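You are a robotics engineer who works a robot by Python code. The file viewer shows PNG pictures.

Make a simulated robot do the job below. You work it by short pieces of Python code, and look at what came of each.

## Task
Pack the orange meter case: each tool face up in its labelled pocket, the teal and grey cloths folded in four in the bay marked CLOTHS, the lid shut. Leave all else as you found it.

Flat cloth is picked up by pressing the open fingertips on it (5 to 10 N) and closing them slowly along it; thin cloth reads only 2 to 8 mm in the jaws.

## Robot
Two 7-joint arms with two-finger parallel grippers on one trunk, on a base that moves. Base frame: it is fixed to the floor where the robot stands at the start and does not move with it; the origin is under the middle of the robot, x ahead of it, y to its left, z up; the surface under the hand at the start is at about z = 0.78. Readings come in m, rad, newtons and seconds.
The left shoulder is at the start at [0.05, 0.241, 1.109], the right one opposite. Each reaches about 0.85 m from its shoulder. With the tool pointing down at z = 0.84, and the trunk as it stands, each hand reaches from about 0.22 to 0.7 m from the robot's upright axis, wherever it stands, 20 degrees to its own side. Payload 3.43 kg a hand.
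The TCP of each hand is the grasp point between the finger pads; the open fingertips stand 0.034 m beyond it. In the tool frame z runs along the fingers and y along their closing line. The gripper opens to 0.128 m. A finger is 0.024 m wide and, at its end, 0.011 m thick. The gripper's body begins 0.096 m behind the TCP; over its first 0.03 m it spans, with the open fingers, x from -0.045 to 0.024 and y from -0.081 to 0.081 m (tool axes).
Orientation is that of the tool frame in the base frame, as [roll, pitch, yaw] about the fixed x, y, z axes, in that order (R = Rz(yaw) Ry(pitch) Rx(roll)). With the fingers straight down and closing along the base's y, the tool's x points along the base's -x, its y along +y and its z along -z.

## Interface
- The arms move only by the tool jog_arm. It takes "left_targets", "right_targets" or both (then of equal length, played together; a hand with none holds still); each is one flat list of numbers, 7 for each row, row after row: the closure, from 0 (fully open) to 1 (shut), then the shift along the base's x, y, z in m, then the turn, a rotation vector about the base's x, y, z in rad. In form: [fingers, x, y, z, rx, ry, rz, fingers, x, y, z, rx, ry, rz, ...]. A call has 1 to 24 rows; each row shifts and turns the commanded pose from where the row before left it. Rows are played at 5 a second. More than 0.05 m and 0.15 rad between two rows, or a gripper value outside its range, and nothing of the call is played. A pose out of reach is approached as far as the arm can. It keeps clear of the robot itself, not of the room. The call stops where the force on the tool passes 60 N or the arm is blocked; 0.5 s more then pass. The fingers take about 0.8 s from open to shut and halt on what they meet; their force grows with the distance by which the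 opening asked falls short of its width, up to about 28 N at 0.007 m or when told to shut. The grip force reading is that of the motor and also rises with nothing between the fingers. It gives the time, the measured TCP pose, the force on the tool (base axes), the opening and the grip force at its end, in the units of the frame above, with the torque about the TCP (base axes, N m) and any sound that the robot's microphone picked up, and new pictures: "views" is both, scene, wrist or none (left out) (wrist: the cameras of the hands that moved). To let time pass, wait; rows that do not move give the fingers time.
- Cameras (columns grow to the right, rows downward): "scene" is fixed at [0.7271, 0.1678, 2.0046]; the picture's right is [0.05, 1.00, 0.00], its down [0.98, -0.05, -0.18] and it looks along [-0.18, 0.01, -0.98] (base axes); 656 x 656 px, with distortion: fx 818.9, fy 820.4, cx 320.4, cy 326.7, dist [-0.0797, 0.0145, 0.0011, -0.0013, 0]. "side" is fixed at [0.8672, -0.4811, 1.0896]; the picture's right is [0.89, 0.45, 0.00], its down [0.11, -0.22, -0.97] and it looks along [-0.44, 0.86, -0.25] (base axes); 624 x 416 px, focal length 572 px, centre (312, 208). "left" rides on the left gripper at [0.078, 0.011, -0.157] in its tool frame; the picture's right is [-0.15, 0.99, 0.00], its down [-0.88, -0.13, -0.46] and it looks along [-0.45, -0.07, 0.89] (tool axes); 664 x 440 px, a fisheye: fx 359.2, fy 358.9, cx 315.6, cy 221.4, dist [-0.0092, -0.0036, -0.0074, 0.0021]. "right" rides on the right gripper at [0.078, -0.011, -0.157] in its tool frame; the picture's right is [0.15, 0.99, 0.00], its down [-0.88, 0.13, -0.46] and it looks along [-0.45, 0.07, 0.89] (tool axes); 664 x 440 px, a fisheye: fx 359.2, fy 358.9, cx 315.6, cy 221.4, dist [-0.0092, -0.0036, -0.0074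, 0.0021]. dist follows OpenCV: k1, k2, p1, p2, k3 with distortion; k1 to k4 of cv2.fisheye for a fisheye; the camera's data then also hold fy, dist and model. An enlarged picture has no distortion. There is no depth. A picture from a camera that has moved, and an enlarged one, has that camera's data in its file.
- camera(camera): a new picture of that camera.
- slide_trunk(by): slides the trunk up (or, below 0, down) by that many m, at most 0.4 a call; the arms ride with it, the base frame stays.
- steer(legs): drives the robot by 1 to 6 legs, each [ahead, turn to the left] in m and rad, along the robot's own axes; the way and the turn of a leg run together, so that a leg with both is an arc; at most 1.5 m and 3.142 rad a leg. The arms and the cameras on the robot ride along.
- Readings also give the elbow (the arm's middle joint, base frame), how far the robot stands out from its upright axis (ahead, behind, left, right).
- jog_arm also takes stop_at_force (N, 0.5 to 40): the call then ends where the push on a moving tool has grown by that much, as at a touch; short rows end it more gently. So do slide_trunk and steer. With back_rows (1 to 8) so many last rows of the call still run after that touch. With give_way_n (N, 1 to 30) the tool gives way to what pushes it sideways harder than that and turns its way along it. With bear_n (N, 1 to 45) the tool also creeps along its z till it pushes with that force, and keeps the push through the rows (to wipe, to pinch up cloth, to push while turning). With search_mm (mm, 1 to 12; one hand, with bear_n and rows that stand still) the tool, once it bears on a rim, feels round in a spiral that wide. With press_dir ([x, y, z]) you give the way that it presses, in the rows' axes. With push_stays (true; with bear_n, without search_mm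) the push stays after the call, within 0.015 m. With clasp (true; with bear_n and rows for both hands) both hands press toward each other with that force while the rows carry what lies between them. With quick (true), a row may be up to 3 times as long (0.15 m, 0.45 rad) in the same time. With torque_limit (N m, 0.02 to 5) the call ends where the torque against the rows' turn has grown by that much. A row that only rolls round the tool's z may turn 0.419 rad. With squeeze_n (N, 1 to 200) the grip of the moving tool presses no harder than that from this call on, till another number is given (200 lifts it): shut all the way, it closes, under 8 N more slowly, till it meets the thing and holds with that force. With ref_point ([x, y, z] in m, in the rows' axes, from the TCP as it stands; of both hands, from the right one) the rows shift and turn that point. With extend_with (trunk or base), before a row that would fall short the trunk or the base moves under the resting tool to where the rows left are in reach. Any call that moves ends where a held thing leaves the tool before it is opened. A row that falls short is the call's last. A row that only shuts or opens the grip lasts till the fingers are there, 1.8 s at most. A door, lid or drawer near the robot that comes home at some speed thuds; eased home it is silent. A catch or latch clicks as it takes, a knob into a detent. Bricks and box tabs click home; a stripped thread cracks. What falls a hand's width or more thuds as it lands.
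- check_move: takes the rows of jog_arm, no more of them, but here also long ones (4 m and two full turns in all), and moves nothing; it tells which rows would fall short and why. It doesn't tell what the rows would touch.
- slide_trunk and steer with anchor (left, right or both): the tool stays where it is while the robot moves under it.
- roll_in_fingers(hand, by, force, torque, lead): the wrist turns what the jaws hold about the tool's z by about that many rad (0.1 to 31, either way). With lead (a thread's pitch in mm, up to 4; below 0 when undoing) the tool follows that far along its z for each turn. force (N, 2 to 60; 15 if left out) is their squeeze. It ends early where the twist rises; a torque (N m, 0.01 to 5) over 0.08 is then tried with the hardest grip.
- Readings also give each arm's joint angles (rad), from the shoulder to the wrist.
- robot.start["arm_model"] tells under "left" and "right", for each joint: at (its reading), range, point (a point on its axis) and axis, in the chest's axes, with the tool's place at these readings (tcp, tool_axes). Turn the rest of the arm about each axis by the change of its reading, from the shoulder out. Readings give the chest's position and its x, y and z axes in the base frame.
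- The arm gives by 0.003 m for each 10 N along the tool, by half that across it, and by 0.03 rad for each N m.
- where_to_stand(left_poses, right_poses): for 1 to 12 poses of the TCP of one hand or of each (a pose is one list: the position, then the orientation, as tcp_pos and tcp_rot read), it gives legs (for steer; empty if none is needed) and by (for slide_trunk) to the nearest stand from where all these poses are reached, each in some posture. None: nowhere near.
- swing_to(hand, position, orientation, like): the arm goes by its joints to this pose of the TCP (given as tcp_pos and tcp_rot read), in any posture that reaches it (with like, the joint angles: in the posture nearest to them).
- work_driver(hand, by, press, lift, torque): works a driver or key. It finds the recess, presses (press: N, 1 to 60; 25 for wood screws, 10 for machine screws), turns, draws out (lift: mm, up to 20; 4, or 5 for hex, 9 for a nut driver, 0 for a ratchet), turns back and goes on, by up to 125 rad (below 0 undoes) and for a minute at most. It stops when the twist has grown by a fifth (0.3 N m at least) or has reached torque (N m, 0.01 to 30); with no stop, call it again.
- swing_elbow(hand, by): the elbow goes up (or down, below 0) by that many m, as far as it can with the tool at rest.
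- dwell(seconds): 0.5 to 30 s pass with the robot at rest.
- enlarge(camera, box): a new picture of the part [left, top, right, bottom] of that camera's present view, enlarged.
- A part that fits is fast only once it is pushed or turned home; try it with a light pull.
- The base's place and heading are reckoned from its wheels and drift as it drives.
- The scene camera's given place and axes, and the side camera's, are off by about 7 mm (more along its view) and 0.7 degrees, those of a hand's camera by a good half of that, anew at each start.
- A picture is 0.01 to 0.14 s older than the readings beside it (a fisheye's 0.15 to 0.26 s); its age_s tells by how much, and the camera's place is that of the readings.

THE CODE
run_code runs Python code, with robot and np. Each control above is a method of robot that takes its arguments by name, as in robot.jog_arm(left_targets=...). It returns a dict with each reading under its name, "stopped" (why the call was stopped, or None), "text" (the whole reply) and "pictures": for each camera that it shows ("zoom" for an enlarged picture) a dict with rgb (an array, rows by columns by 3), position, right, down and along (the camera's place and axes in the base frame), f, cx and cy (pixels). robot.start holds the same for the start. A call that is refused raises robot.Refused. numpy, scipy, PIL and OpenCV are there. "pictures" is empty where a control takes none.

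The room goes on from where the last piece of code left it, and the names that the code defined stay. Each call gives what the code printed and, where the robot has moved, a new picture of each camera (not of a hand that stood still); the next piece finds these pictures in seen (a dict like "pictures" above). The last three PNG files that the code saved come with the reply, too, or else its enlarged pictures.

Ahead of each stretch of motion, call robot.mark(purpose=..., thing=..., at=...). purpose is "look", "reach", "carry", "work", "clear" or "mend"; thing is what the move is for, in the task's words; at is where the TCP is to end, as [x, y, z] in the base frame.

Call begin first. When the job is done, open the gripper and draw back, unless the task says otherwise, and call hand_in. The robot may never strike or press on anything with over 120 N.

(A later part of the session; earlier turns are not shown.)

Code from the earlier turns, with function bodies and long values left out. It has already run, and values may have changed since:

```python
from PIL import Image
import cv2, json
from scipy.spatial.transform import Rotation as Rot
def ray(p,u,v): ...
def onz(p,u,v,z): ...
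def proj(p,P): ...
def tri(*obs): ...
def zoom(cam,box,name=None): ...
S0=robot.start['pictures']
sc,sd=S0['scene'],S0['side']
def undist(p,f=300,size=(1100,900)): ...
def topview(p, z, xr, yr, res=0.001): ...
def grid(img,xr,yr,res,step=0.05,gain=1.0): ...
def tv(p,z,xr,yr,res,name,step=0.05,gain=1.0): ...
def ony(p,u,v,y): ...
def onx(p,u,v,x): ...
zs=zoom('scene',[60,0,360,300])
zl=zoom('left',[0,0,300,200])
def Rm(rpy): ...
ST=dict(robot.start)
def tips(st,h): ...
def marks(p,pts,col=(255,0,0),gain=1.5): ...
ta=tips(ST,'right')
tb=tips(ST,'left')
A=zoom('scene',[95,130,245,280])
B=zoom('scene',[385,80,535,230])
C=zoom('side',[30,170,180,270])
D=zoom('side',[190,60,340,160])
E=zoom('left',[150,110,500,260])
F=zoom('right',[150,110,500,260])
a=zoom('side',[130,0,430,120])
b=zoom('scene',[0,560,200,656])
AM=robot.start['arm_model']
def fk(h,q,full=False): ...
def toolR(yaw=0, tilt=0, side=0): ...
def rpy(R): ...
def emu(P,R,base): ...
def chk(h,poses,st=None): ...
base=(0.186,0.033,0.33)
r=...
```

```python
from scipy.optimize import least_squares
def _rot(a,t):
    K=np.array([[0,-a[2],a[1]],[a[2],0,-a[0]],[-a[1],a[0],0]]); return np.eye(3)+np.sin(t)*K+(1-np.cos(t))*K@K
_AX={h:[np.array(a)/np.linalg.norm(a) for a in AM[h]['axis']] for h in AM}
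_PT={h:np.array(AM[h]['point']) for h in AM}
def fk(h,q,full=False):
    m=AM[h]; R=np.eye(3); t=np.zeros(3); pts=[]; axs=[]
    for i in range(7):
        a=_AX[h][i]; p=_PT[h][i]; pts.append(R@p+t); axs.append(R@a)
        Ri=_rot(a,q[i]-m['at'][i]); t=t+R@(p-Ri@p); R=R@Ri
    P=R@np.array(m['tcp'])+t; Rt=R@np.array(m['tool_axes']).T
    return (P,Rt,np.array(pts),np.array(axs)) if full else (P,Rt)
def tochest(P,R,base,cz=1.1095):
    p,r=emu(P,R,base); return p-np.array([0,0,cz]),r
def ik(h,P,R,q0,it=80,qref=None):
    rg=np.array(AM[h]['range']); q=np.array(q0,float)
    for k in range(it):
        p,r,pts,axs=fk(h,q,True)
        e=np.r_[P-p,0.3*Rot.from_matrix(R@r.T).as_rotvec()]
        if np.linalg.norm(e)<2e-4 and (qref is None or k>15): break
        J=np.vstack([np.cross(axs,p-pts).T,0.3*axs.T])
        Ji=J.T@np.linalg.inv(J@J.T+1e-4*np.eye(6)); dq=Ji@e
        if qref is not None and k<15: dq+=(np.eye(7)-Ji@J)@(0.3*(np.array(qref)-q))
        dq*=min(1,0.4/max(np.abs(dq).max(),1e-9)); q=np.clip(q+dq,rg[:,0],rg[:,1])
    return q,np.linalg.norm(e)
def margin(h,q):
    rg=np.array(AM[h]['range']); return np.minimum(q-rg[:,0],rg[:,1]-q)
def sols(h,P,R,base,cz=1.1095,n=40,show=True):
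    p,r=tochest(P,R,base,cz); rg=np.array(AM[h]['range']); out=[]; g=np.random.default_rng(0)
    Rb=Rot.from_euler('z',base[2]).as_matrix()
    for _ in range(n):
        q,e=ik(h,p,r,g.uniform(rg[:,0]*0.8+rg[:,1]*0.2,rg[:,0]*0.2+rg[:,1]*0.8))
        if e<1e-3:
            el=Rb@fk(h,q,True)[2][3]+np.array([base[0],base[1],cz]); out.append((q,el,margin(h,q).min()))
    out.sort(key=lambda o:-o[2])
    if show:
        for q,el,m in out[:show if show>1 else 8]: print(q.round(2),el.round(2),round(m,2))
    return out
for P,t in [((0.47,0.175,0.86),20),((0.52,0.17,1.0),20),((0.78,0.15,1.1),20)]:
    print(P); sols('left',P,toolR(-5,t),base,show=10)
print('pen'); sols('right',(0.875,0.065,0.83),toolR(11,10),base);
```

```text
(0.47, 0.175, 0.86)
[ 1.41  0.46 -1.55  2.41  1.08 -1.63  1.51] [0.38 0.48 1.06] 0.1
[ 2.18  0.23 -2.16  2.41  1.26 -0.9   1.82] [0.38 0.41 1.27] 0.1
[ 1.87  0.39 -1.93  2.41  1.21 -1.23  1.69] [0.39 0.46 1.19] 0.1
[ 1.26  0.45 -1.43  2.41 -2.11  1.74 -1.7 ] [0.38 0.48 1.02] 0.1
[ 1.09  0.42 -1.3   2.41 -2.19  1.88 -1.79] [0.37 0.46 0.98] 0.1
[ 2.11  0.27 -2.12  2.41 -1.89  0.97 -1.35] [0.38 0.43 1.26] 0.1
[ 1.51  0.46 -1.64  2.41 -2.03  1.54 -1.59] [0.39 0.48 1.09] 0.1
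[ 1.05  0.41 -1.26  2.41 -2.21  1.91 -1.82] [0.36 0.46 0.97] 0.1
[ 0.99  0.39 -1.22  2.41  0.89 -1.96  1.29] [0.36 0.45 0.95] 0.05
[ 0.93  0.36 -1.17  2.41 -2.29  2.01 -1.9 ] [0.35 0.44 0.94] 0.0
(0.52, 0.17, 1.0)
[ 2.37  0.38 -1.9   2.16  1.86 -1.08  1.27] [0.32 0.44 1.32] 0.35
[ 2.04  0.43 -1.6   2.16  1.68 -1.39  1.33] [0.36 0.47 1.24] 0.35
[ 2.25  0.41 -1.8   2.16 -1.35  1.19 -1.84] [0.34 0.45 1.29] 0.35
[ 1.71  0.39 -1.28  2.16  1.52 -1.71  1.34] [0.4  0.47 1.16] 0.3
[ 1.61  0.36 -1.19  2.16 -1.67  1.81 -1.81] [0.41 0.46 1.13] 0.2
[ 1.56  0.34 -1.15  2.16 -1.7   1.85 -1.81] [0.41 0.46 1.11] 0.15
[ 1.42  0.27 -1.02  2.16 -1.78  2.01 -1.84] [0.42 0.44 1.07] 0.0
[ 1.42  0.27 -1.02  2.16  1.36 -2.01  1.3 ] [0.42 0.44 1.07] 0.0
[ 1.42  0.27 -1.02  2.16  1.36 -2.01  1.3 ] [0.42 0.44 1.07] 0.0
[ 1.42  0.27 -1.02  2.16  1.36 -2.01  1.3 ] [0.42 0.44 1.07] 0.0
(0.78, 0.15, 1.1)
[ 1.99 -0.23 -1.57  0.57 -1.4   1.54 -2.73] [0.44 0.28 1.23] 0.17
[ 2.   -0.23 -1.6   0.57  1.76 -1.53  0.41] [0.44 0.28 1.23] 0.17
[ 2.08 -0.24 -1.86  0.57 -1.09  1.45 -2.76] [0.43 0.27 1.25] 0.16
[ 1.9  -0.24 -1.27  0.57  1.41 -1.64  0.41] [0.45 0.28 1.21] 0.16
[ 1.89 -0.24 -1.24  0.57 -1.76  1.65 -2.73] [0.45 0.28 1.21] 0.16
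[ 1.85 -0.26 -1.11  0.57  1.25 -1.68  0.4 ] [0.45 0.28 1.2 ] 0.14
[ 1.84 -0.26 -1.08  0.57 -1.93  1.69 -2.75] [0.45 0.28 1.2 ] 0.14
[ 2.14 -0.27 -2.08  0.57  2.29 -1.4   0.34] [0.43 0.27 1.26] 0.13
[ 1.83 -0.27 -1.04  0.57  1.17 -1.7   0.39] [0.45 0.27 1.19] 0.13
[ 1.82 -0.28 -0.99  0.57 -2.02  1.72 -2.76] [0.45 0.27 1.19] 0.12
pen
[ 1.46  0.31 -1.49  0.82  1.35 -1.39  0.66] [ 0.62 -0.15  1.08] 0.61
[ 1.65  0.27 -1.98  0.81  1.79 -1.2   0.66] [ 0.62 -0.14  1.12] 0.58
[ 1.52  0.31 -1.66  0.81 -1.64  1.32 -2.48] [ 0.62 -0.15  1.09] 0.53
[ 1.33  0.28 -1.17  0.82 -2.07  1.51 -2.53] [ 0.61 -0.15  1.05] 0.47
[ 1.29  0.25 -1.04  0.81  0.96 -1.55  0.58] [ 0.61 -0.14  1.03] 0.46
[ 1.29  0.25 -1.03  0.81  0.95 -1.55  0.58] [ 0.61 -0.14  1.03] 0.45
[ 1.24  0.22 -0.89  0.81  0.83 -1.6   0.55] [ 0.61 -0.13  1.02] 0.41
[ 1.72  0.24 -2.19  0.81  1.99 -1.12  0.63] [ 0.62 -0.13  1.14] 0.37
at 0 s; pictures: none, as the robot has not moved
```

```python
base=(0.198,0.025,0.25)
PL,RL=emu((0.45,0.178,0.96),toolR(-5,10),base); PR,RR=emu((0.76,-0.05,0.97),toolR(11,15),base)
print(PL,PR)
q0=np.array(ST['left_joint angles'])
qL,e=ik('left',PL-np.array([0,0,1.1095]),RL,[1.8,0.4,-1.6,2.3,-1.9,1.4,-1.6]); print(qL,e)
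for s in np.linspace(0,1,11):
    p,r,pts,_=fk('left',q0+(qL-q0)*s,True); o=np.array([0,0,1.1095]); print(round(s,1),p+o,r[:,2].round(2),pts[3]+o,pts[5]+o)
print(chk('right',[(PR,RR)])['text'])
for P,t in [((0.475,0.178,0.86),10),((0.79,0.15,1.1),15)]:
    print(P); sols('left',P,toolR(-5,t),base,show=3)
print('probe'); sols('right',(0.92,-0.008,0.825),toolR(11,15),base,show=3);
```

```text
[0.282  0.0859 0.96  ] [ 0.526  -0.2117  0.97  ]
[ 1.8695  0.5747 -1.475   2.4171 -1.3859  1.5424 -1.6236] 6.596090244047854e-06
0.0 [0.3468 0.3571 1.015 ] [ 0.  0. -1.] [0.0935 0.5194 1.2407] [0.3463 0.357  1.251 ]
0.1 [0.3364 0.3656 1.001 ] [ 0.04 -0.1  -0.99] [0.0678 0.5371 1.2025] [0.3277 0.3895 1.2356]
0.2 [0.3325 0.3536 0.9841] [ 0.06 -0.21 -0.98] [0.0593 0.5478 1.1587] [0.3174 0.4039 1.2142]
0.3 [0.3344 0.3238 0.9702] [ 0.08 -0.32 -0.94] [0.0688 0.5512 1.116 ] [0.3164 0.3991 1.1932]
0.4 [0.3385 0.2808 0.9634] [ 0.07 -0.41 -0.91] [0.0946 0.5473 1.0807] [0.322  0.3765 1.1785]
0.5 [0.3396 0.2306 0.9641] [ 0.05 -0.46 -0.89] [0.1331 0.5361 1.0583] [0.3286 0.3389 1.1735]
0.6 [0.3342 0.1799 0.9694] [ 0.02 -0.47 -0.88] [0.1786 0.5182 1.0526] [0.3301 0.2907 1.1777]
0.7 [0.3216 0.1352 0.9746] [-0.   -0.43 -0.9 ] [0.2248 0.4941 1.0648] [0.322  0.2373 1.1874]
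0.8 [0.3048 0.1023 0.9752] [ 0.01 -0.35 -0.94] [0.2653 0.4646 1.0943] [0.3027 0.1843 1.1965]
0.9 [0.2895 0.0851 0.9696] [ 0.06 -0.22 -0.97] [0.2946 0.4306 1.1379] [0.2747 0.1369 1.1993]
1.0 [0.282  0.0859 0.96  ] [ 0.16 -0.06 -0.98] [0.3084 0.3931 1.191 ] [0.2434 0.0995 1.1924]
every row is in reach
(0.475, 0.178, 0.86)
[ 1.18  0.52 -1.29  2.38  1.21 -1.84  1.4 ] [0.4  0.47 1.01] 0.13
[ 2.18  0.36 -2.18  2.38  1.54 -0.92  1.58] [0.41 0.42 1.27] 0.13
[ 2.    0.45 -2.03  2.38  1.47 -1.11  1.56] [0.41 0.45 1.22] 0.13
(0.79, 0.15, 1.1)
[ 1.99 -0.14 -1.57  0.58 -1.39  1.64 -2.73] [0.47 0.28 1.23] 0.26
[ 1.99 -0.14 -1.59  0.58  1.76 -1.63  0.41] [0.47 0.28 1.23] 0.26
[ 1.91 -0.15 -1.32  0.58  1.49 -1.72  0.41] [0.48 0.28 1.22] 0.25
probe
[ 1.47  0.3  -1.56  0.73  1.39 -1.26  0.51] [ 0.62 -0.19  1.08] 0.69
[ 1.32  0.26 -1.1   0.73  1.   -1.4   0.45] [ 0.61 -0.18  1.04] 0.6
[ 1.29  0.25 -1.02  0.73  0.92 -1.43  0.44] [ 0.61 -0.18  1.03] 0.58
at 0 s; pictures: scene, side
```

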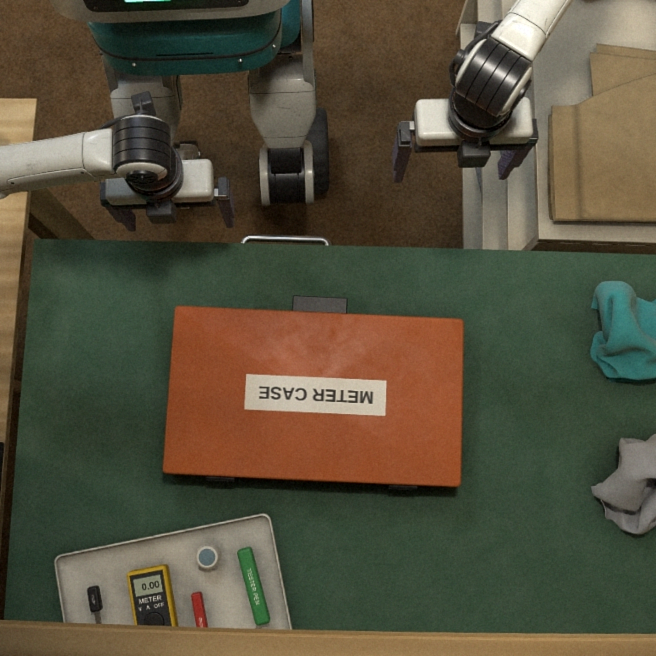

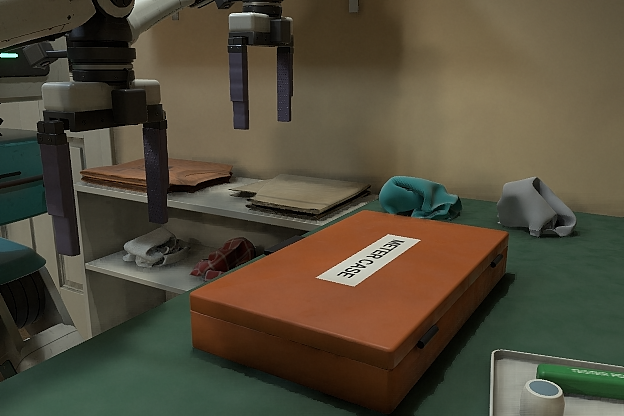

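```python
from scipy.spatial.transform import Slerp
G={'left':0.0,'right':0.0}
def upd(r):
    global ST
    if 'left_tcp_pos' in r: ST.update({k:v for k,v in r.items() if k!='pictures'})
    return r
def pose(h): return np.array(ST[h+'_tcp_pos']),Rm(ST[h+'_tcp_rot'])
def brief(r,hs=('left','right')):
    print('t',r.get('time_s'),'stopped:',r.get('stopped'))
    for h in hs:
        print(' ',h,np.array(ST[h+'_tcp_pos']),'z',pose(h)[1][:,2].round(2),'F',ST[h+'_force'],'w',ST[h+'_width'],'g',ST[h+'_grip_force'],'elbow',ST[h+'_elbow'],'q',np.round(ST[h+'_joint angles'],2))
    ex=[l for l in r.get('text','').split('\n') if not any(l.startswith(k) for k in('time_s','left_','right_','trunk travel','robot x','stands out','chest'))]
    if ex: print('  ',ex)
def dense(h,wps,v,w,blend):
    p,R=pose(h); Ps=[p]; Rs=[R]; gs=[G[h]]
    for wp in wps:
        Ps.append(np.array(wp[0],float)); Rs.append(Rs[-1] if len(wp)<2 or wp[1] is None else wp[1]); gs.append(gs[-1] if len(wp)<3 or wp[2] is None else wp[2])
    c=[0]
    for i in range(1,len(Ps)):
        c.append(c[-1]+max(np.linalg.norm(Ps[i]-Ps[i-1])/v,Rot.from_matrix(Rs[i]@Rs[i-1].T).magnitude()/w,1e-3))
    c=np.array(c); Ps=np.array(Ps); sl=Slerp(c,Rot.from_matrix(np.array(Rs)))
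    def f(s):
        s=float(np.clip(s,0,c[-1])); b=min(blend/v,s,c[-1]-s)
        ss=s+np.linspace(-b,b,9)
        return np.array([np.interp(ss,c,Ps[:,k]).mean() for k in range(3)]),sl(s).as_matrix(),float(np.interp(s,c,gs))
    return f,c[-1]
def ease(n):
    if n<=3: return np.arange(1,n+1)/n
    w=np.ones(n); w[0]=0.5; w[-1]=0.4
    if n>6: w[1]=0.85; w[-2]=0.75
    return np.cumsum(w)/w.sum()
def mkrows(left=None,right=None,v=0.04,w=0.12,blend=0.03,nmin=1,hold=0):
    fs={h:dense(h,wp,v,w,blend) for h,wp in(('left',left),('right',right)) if wp}
    cm=max(c for f,c in fs.values()); n=max(nmin,int(np.ceil(cm+(1.5 if cm>6 else 1.1 if cm>2.9 else 0))))
    out={}
    for h,(f,c) in fs.items():
        p,R=pose(h); rows=[]
        for s in ease(n):
            P,Rn,g=f(s*c); rows.append([g]+list(P-p)+list(Rot.from_matrix(Rn@R.T).as_rotvec())); p,R=P,Rn
        rows+=[[rows[-1][0]]+[0]*6]*hold
        out[h]=np.array(rows,float)
    return out
def play(rows,quiet=False,**kw):
    n=len(next(iter(rows.values()))); r=None; k=int(np.ceil(n/24)); m=int(np.ceil(n/k))
    for i in range(0,n,m):
        r=upd(robot.jog_arm(**{h+'_targets':[float(x) for x in a[i:i+m].ravel()] for h,a in rows.items()},**kw))
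        for h,a in rows.items(): G[h]=float(a[i:i+m][-1][0])
        if r['stopped']: break
    if not quiet: brief(r,list(rows))
    return r
def check(rows):
    n=len(next(iter(rows.values())))
    if n>24:
        k=int(np.ceil(n/24)); rr={}
        for h,a in rows.items():
            o=[]
            for i in range(0,n,k):
                R=np.eye(3)
                for row in a[i:i+k]: R=Rot.from_rotvec(row[4:]).as_matrix()@R
                o.append([a[i:i+k][-1][0]]+list(a[i:i+k,1:4].sum(0))+list(Rot.from_matrix(R).as_rotvec()))
            rr[h]=np.array(o)
        rows=rr
    return robot.check_move(**{h+'_targets':[float(x) for x in a.ravel()] for h,a in rows.items()})['text']
def go(left=None,right=None,v=0.04,w=0.12,blend=0.03,nmin=1,hold=0,force=False,quiet=False,**kw):
    rows=mkrows(left,right,v,w,blend,nmin,hold)
    t=check(rows)
    if 'every row is in reach' not in t:
        print('CHECK:',t)
        if not force: raise RuntimeError('not in reach')
    return play(rows,quiet,**kw)
def mark(purpose,thing,at): robot.mark(purpose=purpose,thing=thing,at=[round(float(x),3) for x in at])
mark('reach','tools in the tray',PR)
go(right=[(PR,RR,0.3)])
mark('reach','lid of the meter case',PL)
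r=upd(robot.swing_to(hand='left',position=PL.tolist(),orientation=rpy(RL),like=qL.tolist())); brief(r)
print(ST['stands out'],ST['chest position'])
```

```text
t 2.4 stopped: None
  right [ 0.5263 -0.2123  0.9698] z [ 0.26 -0.01 -0.97] F [0.1, 0.9, -0.7] w 0.089 g 0.1 elbow [0.287, -0.441, 1.127] q [ 1.63  0.76 -1.37  1.73 -1.71  1.66 -2.14]
   ["right joints allow a turn about the tool's z of: [5.236, -0.873]"]
t 6.5 stopped: None
  left [0.2823 0.0857 0.96  ] z [ 0.16 -0.06 -0.99] F [0.0, 0.4, 1.6] w 0.128 g 0.2 elbow [0.312, 0.392, 1.181] q [ 1.83  0.57 -1.44  2.42 -1.4   1.58 -1.62]
  right [ 0.5261 -0.2122  0.9698] z [ 0.26 -0.01 -0.97] F [0.4, 0.1, -0.2] w 0.089 g 0.0 elbow [0.287, -0.441, 1.129] q [ 1.63  0.76 -1.38  1.73 -1.71  1.66 -2.13]
[0.55, 0.28, 0.45, 0.51] [0.0, -0.0001, 1.1099]
at 7 s; pictures: scene, right, left, side
```

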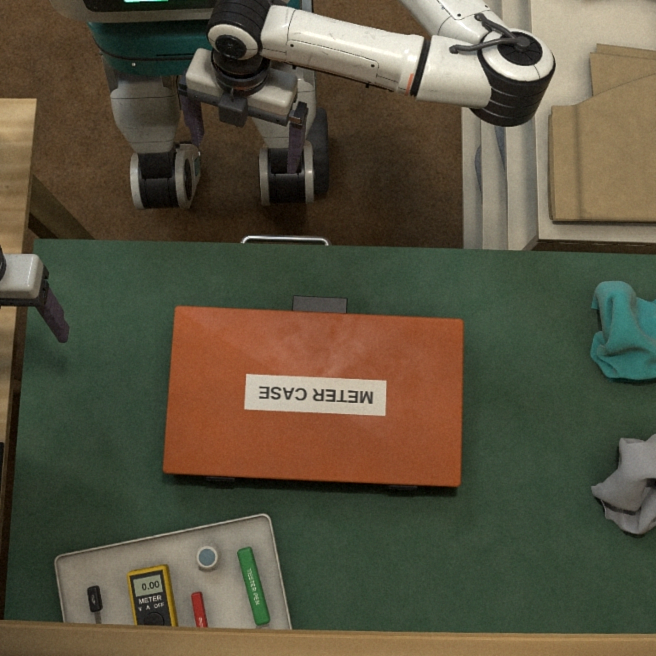

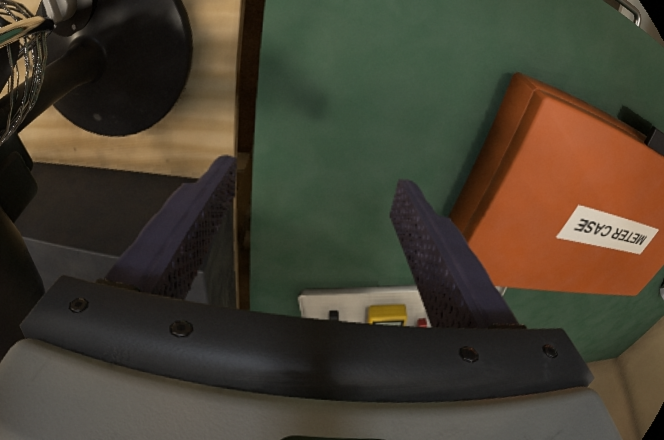

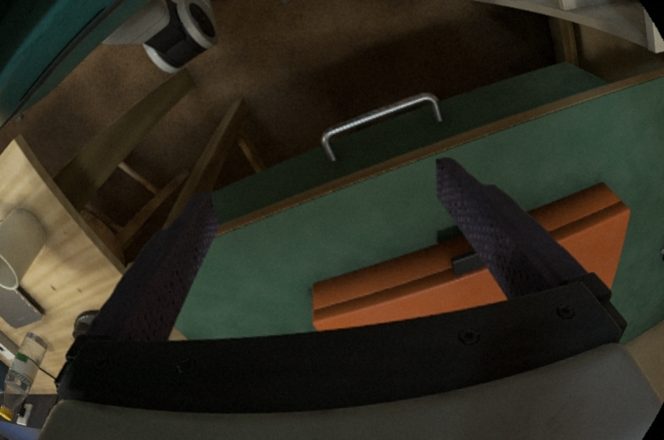

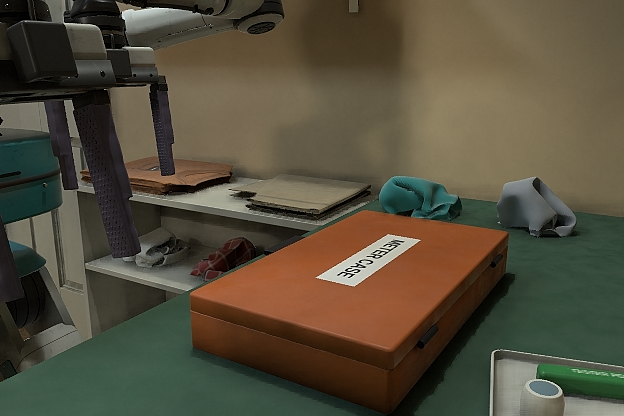

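```python
S1=dict(seen)
Image.fromarray(np.clip(cv2.resize(S1['right']['rgb'][:, :332],None,fx=2.2,fy=2.2,interpolation=cv2.INTER_CUBIC)*2.0,0,255).astype(np.uint8)).save('z1.png')
a=zoom('right',[0,0,130,230]); Image.fromarray(marks(a,[],gain=2.5)).save('z2.png')
b=zoom('left',[0,180,140,440]); Image.fromarray(marks(b,[],gain=2.0)).save('z3.png')
p=S1['right']; print(p['position'])
for uv in [(190,50),(110,135),(50,110),(90,65),(10,110),(45,40),(10,140),(200,180),(35,163),(235,100)]:
    o,d=ray(p,*uv); print(uv,d.round(3),onz(p,*uv,0.76))
```

```text
[ 0.4094 -0.216   1.1015]
(190, 50) [ 0.249 -0.344 -0.905] [ 0.5035 -0.3458  0.76  ]
(110, 135) [ 0.422 -0.532 -0.734] [ 0.6056 -0.4633  0.76  ]
(50, 110) [ 0.312 -0.669 -0.675] [ 0.567  -0.5541  0.76  ]
(90, 65) [ 0.236 -0.583 -0.777] [ 0.5129 -0.4722  0.76  ]
(10, 110) [ 0.269 -0.749 -0.606] [ 0.5609 -0.6382  0.76  ]
(45, 40) [ 0.134 -0.678 -0.722] [ 0.473  -0.5367  0.76  ]
(10, 140) [ 0.336 -0.747 -0.573] [ 0.6098 -0.6615  0.76  ]
(200, 180) [ 0.574 -0.296 -0.763] [ 0.6661 -0.3486  0.76  ]
(35, 163) [ 0.415 -0.695 -0.587] [ 0.6509 -0.6204  0.76  ]
(235, 100) [ 0.39  -0.219 -0.894] [ 0.5584 -0.2997  0.76  ]
at 7 s; pictures: z1.png, z2.png, z3.png
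```

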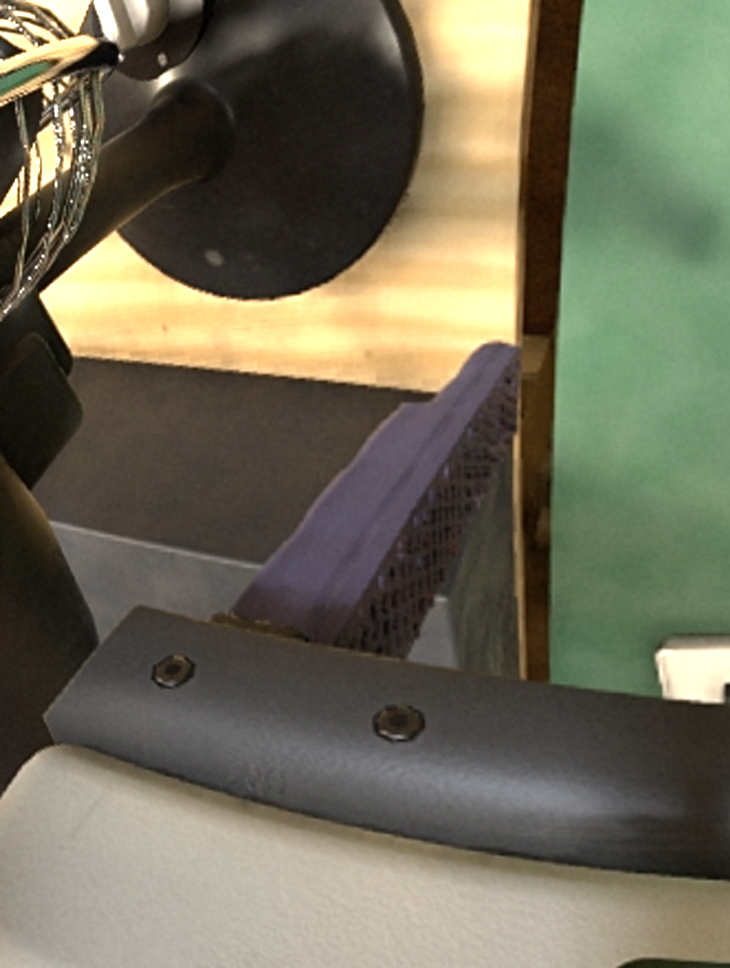

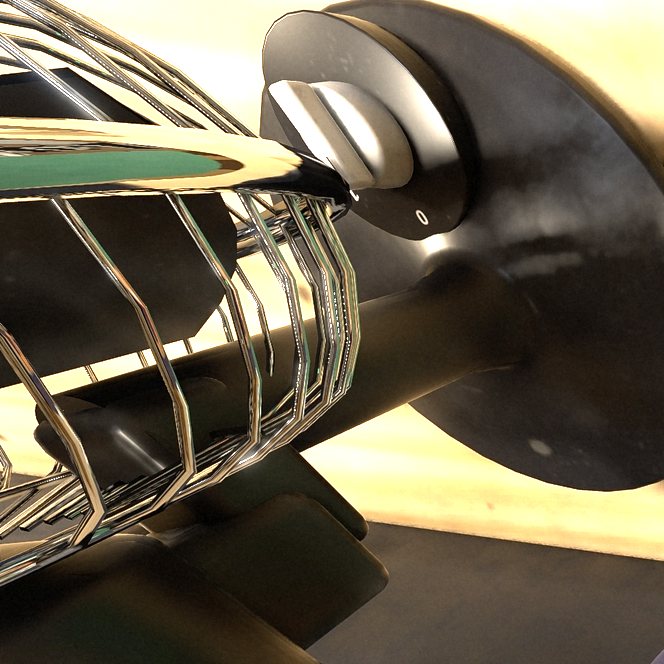

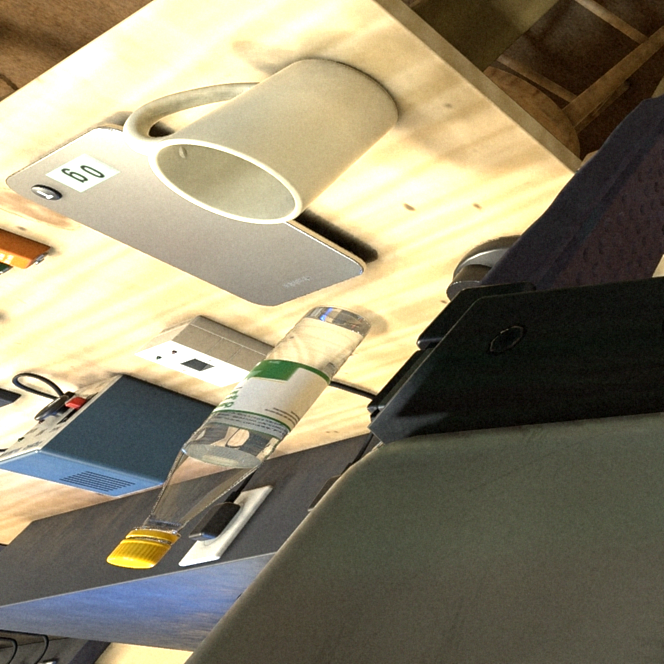

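```python
pr=S1['right']
# side table height from its edge: scene + right camera
for z in (0.72,0.75,0.78,0.82):
    print(z,onz(sc,36,99,z),onz(sc,5,440,z),onz(pr,243,5,z),onz(pr,236,150,z),onz(S0['right'],74,5,z),onz(S0['right'],66,230,z))
print('corner',tri((sc,36,99),(S1['left'],18,138)))
for uv in [(0,160),(150,160),(300,175),(350,200),(355,330),(330,410),(200,490),(0,570),(250,130),(60,0),(490,330),(100,440),(380,560),(250,480),(160,545),(310,650)]:
    o,d=ray(a,*uv); print(uv,d.round(3),'at y=-0.46:',(o+d*(-0.46-o[1])/d[1]).round(3))
for uv in [(185,5),(192,50),(175,105),(115,135),(70,120),(55,105)]: print(uv,onz(pr,*uv,0.78))
for uv in [(0,145),(25,170),(40,230),(25,270),(0,273)]: print(uv,onz(S0['right'],*uv,0.78))
```

```text
0.72 [ 0.0788 -0.2852  0.72  ] [ 0.6522 -0.3251  0.72  ] [ 0.4631 -0.3004  0.72  ] [ 0.6448 -0.3105  0.72  ] [ 0.2464 -0.3047  0.72  ] [ 0.5402 -0.3362  0.72  ]
0.75 [ 0.094  -0.2746  0.75  ] [ 0.654  -0.3136  0.75  ] [ 0.4589 -0.2938  0.75  ] [ 0.6262 -0.3031  0.75  ] [ 0.2504 -0.2812  0.75  ] [ 0.5197 -0.31    0.75  ]
0.78 [ 0.1091 -0.264   0.78  ] [ 0.6557 -0.3021  0.78  ] [ 0.4547 -0.2872  0.78  ] [ 0.6077 -0.2956  0.78  ] [ 0.2544 -0.2577  0.78  ] [ 0.4991 -0.2839  0.78  ]
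0.82 [ 0.1293 -0.2499  0.82  ] [ 0.658  -0.2867  0.82  ] [ 0.449  -0.2783  0.82  ] [ 0.5831 -0.2857  0.82  ] [ 0.2598 -0.2264  0.82  ] [ 0.4717 -0.2491  0.82  ]
corner (array([ 0.1075, -0.2675,  0.7573]), [0.0093, 0.0093])
(0, 160) [ 0.086 -0.804 -0.588] at y=-0.46: [ 0.435 -0.46   0.923]
(150, 160) [ 0.083 -0.752 -0.654] at y=-0.46: [ 0.436 -0.46   0.889]
(300, 175) [ 0.091 -0.684 -0.724] at y=-0.46: [ 0.442 -0.46   0.843]
(350, 200) [ 0.111 -0.661 -0.742] at y=-0.46: [ 0.45  -0.46   0.828]
(355, 330) [ 0.226 -0.686 -0.692] at y=-0.46: [ 0.49  -0.46   0.855]
(330, 410) [ 0.298 -0.712 -0.636] at y=-0.46: [ 0.511 -0.46   0.884]
(200, 490) [ 0.346 -0.78  -0.521] at y=-0.46: [ 0.517 -0.46   0.938]
(0, 570) [ 0.365 -0.844 -0.394] at y=-0.46: [ 0.515 -0.46   0.988]
(250, 130) [ 0.059 -0.699 -0.712] at y=-0.46: [ 0.43  -0.46   0.853]
(60, 0) [-0.015 -0.749 -0.663] at y=-0.46: [ 0.404 -0.46   0.886]
(490, 330) [ 0.236 -0.591 -0.772] at y=-0.46: [ 0.507 -0.46   0.783]
(100, 440) [ 0.289 -0.813 -0.505] at y=-0.46: [ 0.496 -0.46   0.95 ]
(380, 560) [ 0.452 -0.691 -0.564] at y=-0.46: [ 0.569 -0.46   0.902]
(250, 480) [ 0.347 -0.759 -0.552] at y=-0.46: [ 0.521 -0.46   0.924]
(160, 545) [ 0.382 -0.796 -0.469] at y=-0.46: [ 0.526 -0.46   0.958]
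(310, 650) [ 0.512 -0.725 -0.461] at y=-0.46: [ 0.581 -0.46   0.947]
(185, 5) [ 0.4531 -0.3414  0.78  ]
(192, 50) [ 0.498  -0.3362  0.78  ]
(175, 105) [ 0.5569 -0.3592  0.78  ]
(115, 135) [ 0.5941 -0.4416  0.78  ]
(70, 120) [ 0.5729 -0.5046  0.78  ]
(55, 105) [ 0.5516 -0.5234  0.78  ]
(0, 145) [ 0.4008 -0.3804  0.78  ]
(25, 170) [ 0.4295 -0.3374  0.78  ]
(40, 230) [ 0.5065 -0.33    0.78  ]
(25, 270) [ 0.5786 -0.3848  0.78  ]
(0, 273) [ 0.6002 -0.4532  0.78  ]
at 7 s; pictures: none, as the robot has not moved
```

```python
# how does the arm pick its elbow? compare with a least-motion solution of the last move
q=np.array(robot.start['right_joint angles']); p0=np.array(robot.start['right_tcp_pos']); R0=Rm(robot.start['right_tcp_rot'])
sl=Slerp([0,1],Rot.from_matrix(np.array([R0,RR])))
for s in np.linspace(0,1,25): q,e=ik('right',p0+(PR-p0)*s-np.array([0,0,1.1095]),sl(s).as_matrix(),q)
print('least motion',q.round(2),fk('right',q,True)[2][3]+[0,0,1.1095],'actual',ST['right_joint angles'])
mark('reach','tools in the tray',(0.767,0.025,0.97))
r=upd(robot.swing_elbow(hand='right',by=0.14)); brief(r,['right'])
if ST['right_elbow'][2]>1.24:
    ch=np.hypot(0.205,0.10); dth=0.25-0.658; arc=ch*(abs(dth)/2)/np.sin(abs(dth)/2)
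    r=upd(robot.steer(legs=[[0,0.658],[float(arc),float(dth)]])); brief(r)
    print(ST['robot x, y, heading'],ST['chest position'],ST['stands out'])
```

```text
least motion [ 1.53  0.74 -1.24  1.73 -1.78  1.74 -2.15] [ 0.2916 -0.4363  1.1064] actual [1.634, 0.763, -1.377, 1.733, -1.712, 1.658, -2.135]
t 8.4 stopped: None
  right [ 0.5257 -0.2121  0.9697] z [ 0.26 -0.01 -0.97] F [0.7, 1.0, -1.2] w 0.089 g 0.0 elbow [0.253, -0.409, 1.273] q [ 2.3   0.62 -2.29  1.74 -1.24  1.12 -2.18]
t 12.1 stopped: None
  left [0.4575 0.255  0.9598] z [ 0.17 -0.02 -0.99] F [0.6, 0.7, 0.9] w 0.128 g 0.1 elbow [0.408, 0.559, 1.18] q [ 1.82  0.57 -1.44  2.41 -1.4   1.58 -1.62]
  right [0.7682 0.0291 0.9696] z [ 0.25  0.05 -0.97] F [0.7, 0.4, 0.2] w 0.089 g 0.1 elbow [0.555, -0.231, 1.272] q [ 2.3   0.62 -2.28  1.74 -1.24  1.12 -2.18]
[0.2063, 0.1007, 0.26] [0.2061, 0.1005, 1.1088] [0.55, 0.28, 0.45, 0.48]
at 12 s; pictures: scene, right, left, side
```

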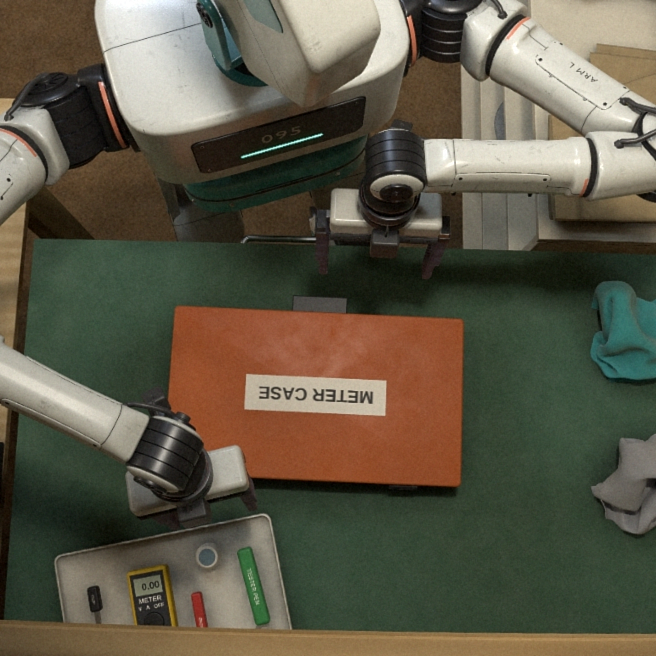

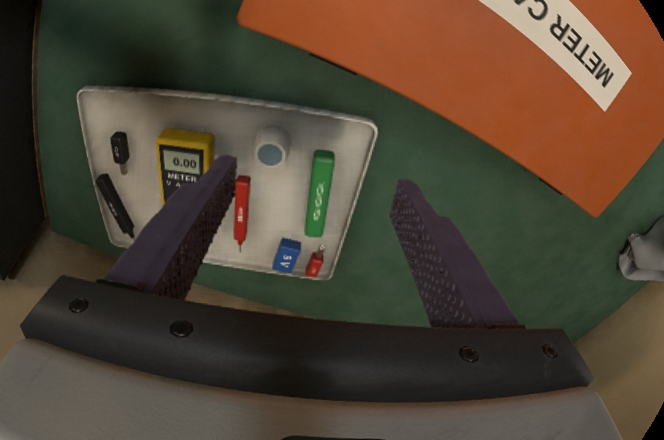

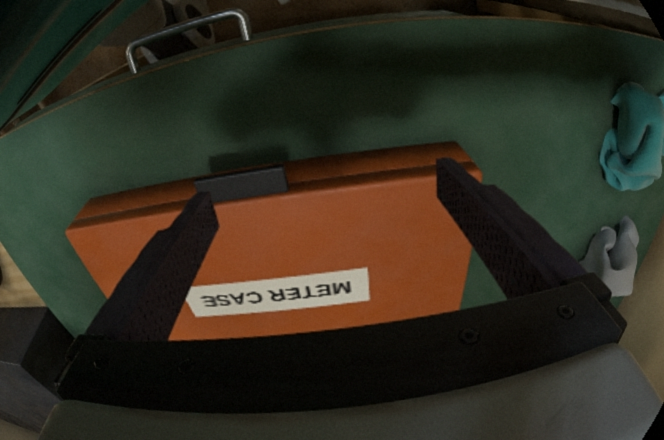

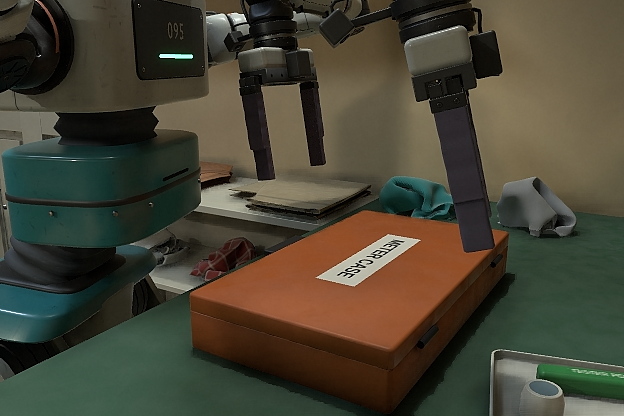

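```python
S2=dict(seen); ST2=dict(ST)
zr2=zoom('right',[70,70,390,300]); Image.fromarray(marks(zr2,[],gain=1.4)).save('z1.png')
zr2b=zoom('right',[225,135,355,285]); Image.fromarray(marks(zr2b,[],gain=1.4)).save('z2.png')
zl2=zoom('left',[170,130,400,330]); Image.fromarray(marks(zl2,[],gain=1.6)).save('z3.png')
for nm,uv in dict(bclip=(120,147),bprobe=(113,203),meter=(185,165),probe=(243,205),pen=(319,192),bat=(287,254),rclip=(315,264),tray=(330,278),tray2=(110,243)).items(): print(nm,onz(S2['right'],*uv,0.80))
print('wall',onz(S2['right'],260,299,0.78),onz(S2['right'],80,243,0.78))
```

```text
bclip [ 0.8914 -0.1579  0.8   ]
bprobe [ 0.9796 -0.1694  0.8   ]
meter [ 0.8911 -0.0789  0.8   ]
probe [ 0.9226 -0.0069  0.8   ]
pen [0.8755 0.0659 0.8   ]
bat [0.9805 0.0617 0.8   ]
rclip [0.9852 0.1002 0.8   ]
tray [1.0045 0.1282 0.8   ]
tray2 [ 1.0611 -0.18    0.8   ]
wall [1.1185 0.0557 0.78  ] [ 1.114  -0.2513  0.78  ]
at 12 s; pictures: z1.png, z2.png, z3.png
```

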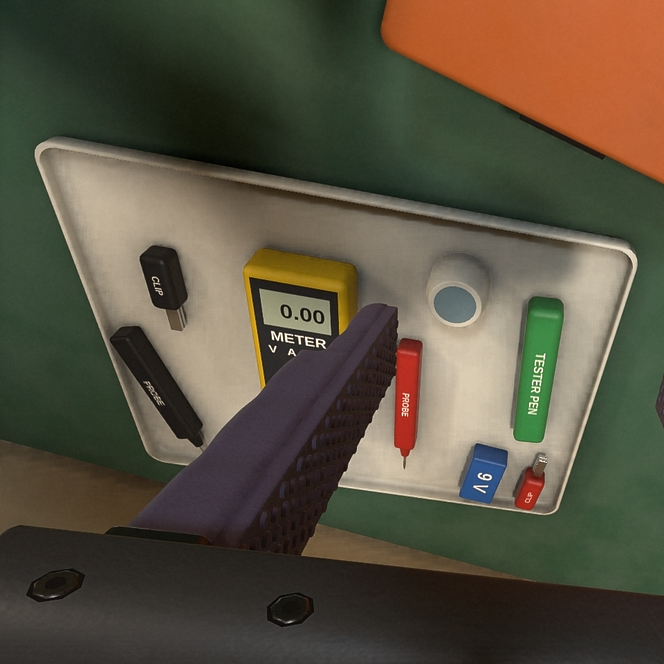

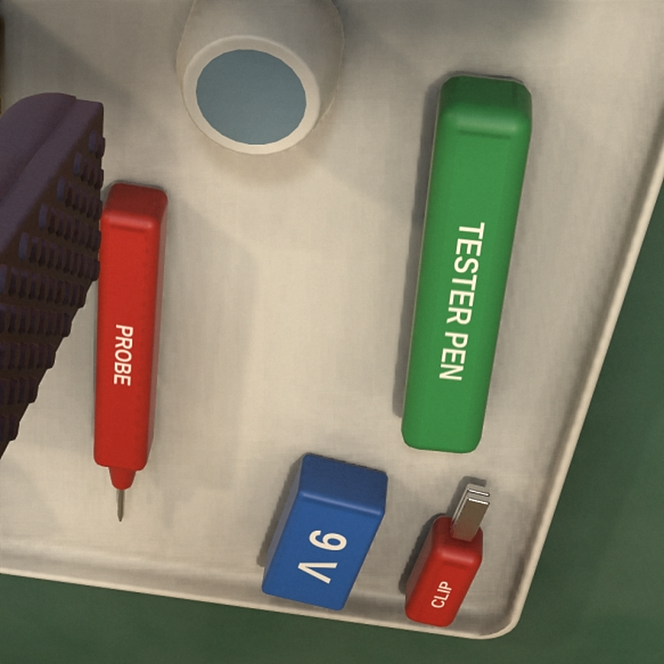

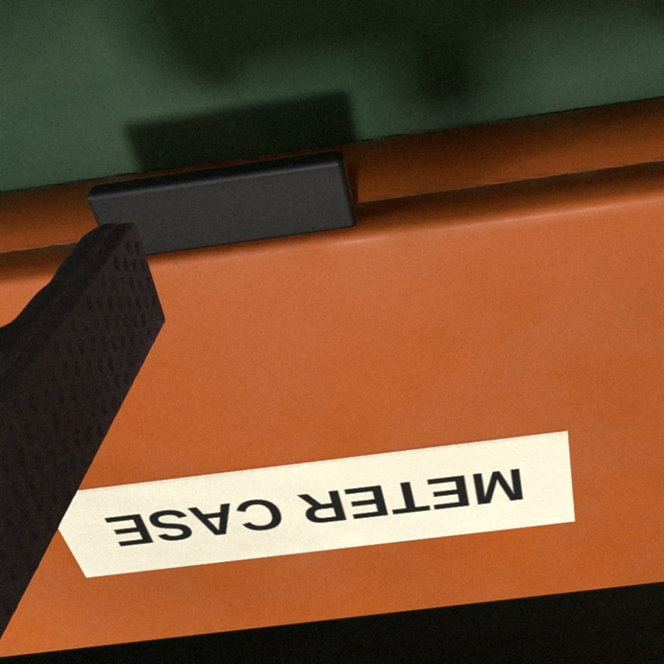

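```python
zsL=zoom('scene',[235,315,395,475]); zdL=zoom('side',[300,215,430,300]); zrL=zoom('right',[470,0,664,130])
def pad(im,H): return np.vstack([im,np.zeros((H-im.shape[0],im.shape[1],3),np.uint8)])
Image.fromarray(np.hstack([marks(zsL,[],gain=1.2),marks(zrL,[],gain=1.2)[:656]])).save('z1.png')
ta=tips(ST,'right'); tb=tips(ST,'left')
zdR=zoom('side',[420,180,540,260]); zdF=zoom('side',[230,120,350,200])
Image.fromarray(np.vstack([marks(zdL,[],gain=1.3),marks(zdR,ta),marks(zdF,tb)])).save('z2.png')
zsF=zoom('scene',[300,170,460,330]); zsT=zoom('scene',[170,480,330,640])
Image.fromarray(np.hstack([marks(zsF,tb,gain=2),marks(zsT,ta,gain=1.6)])).save('z3.png')
```

```text
at 12 s; pictures: z1.png, z2.png, z3.png
```

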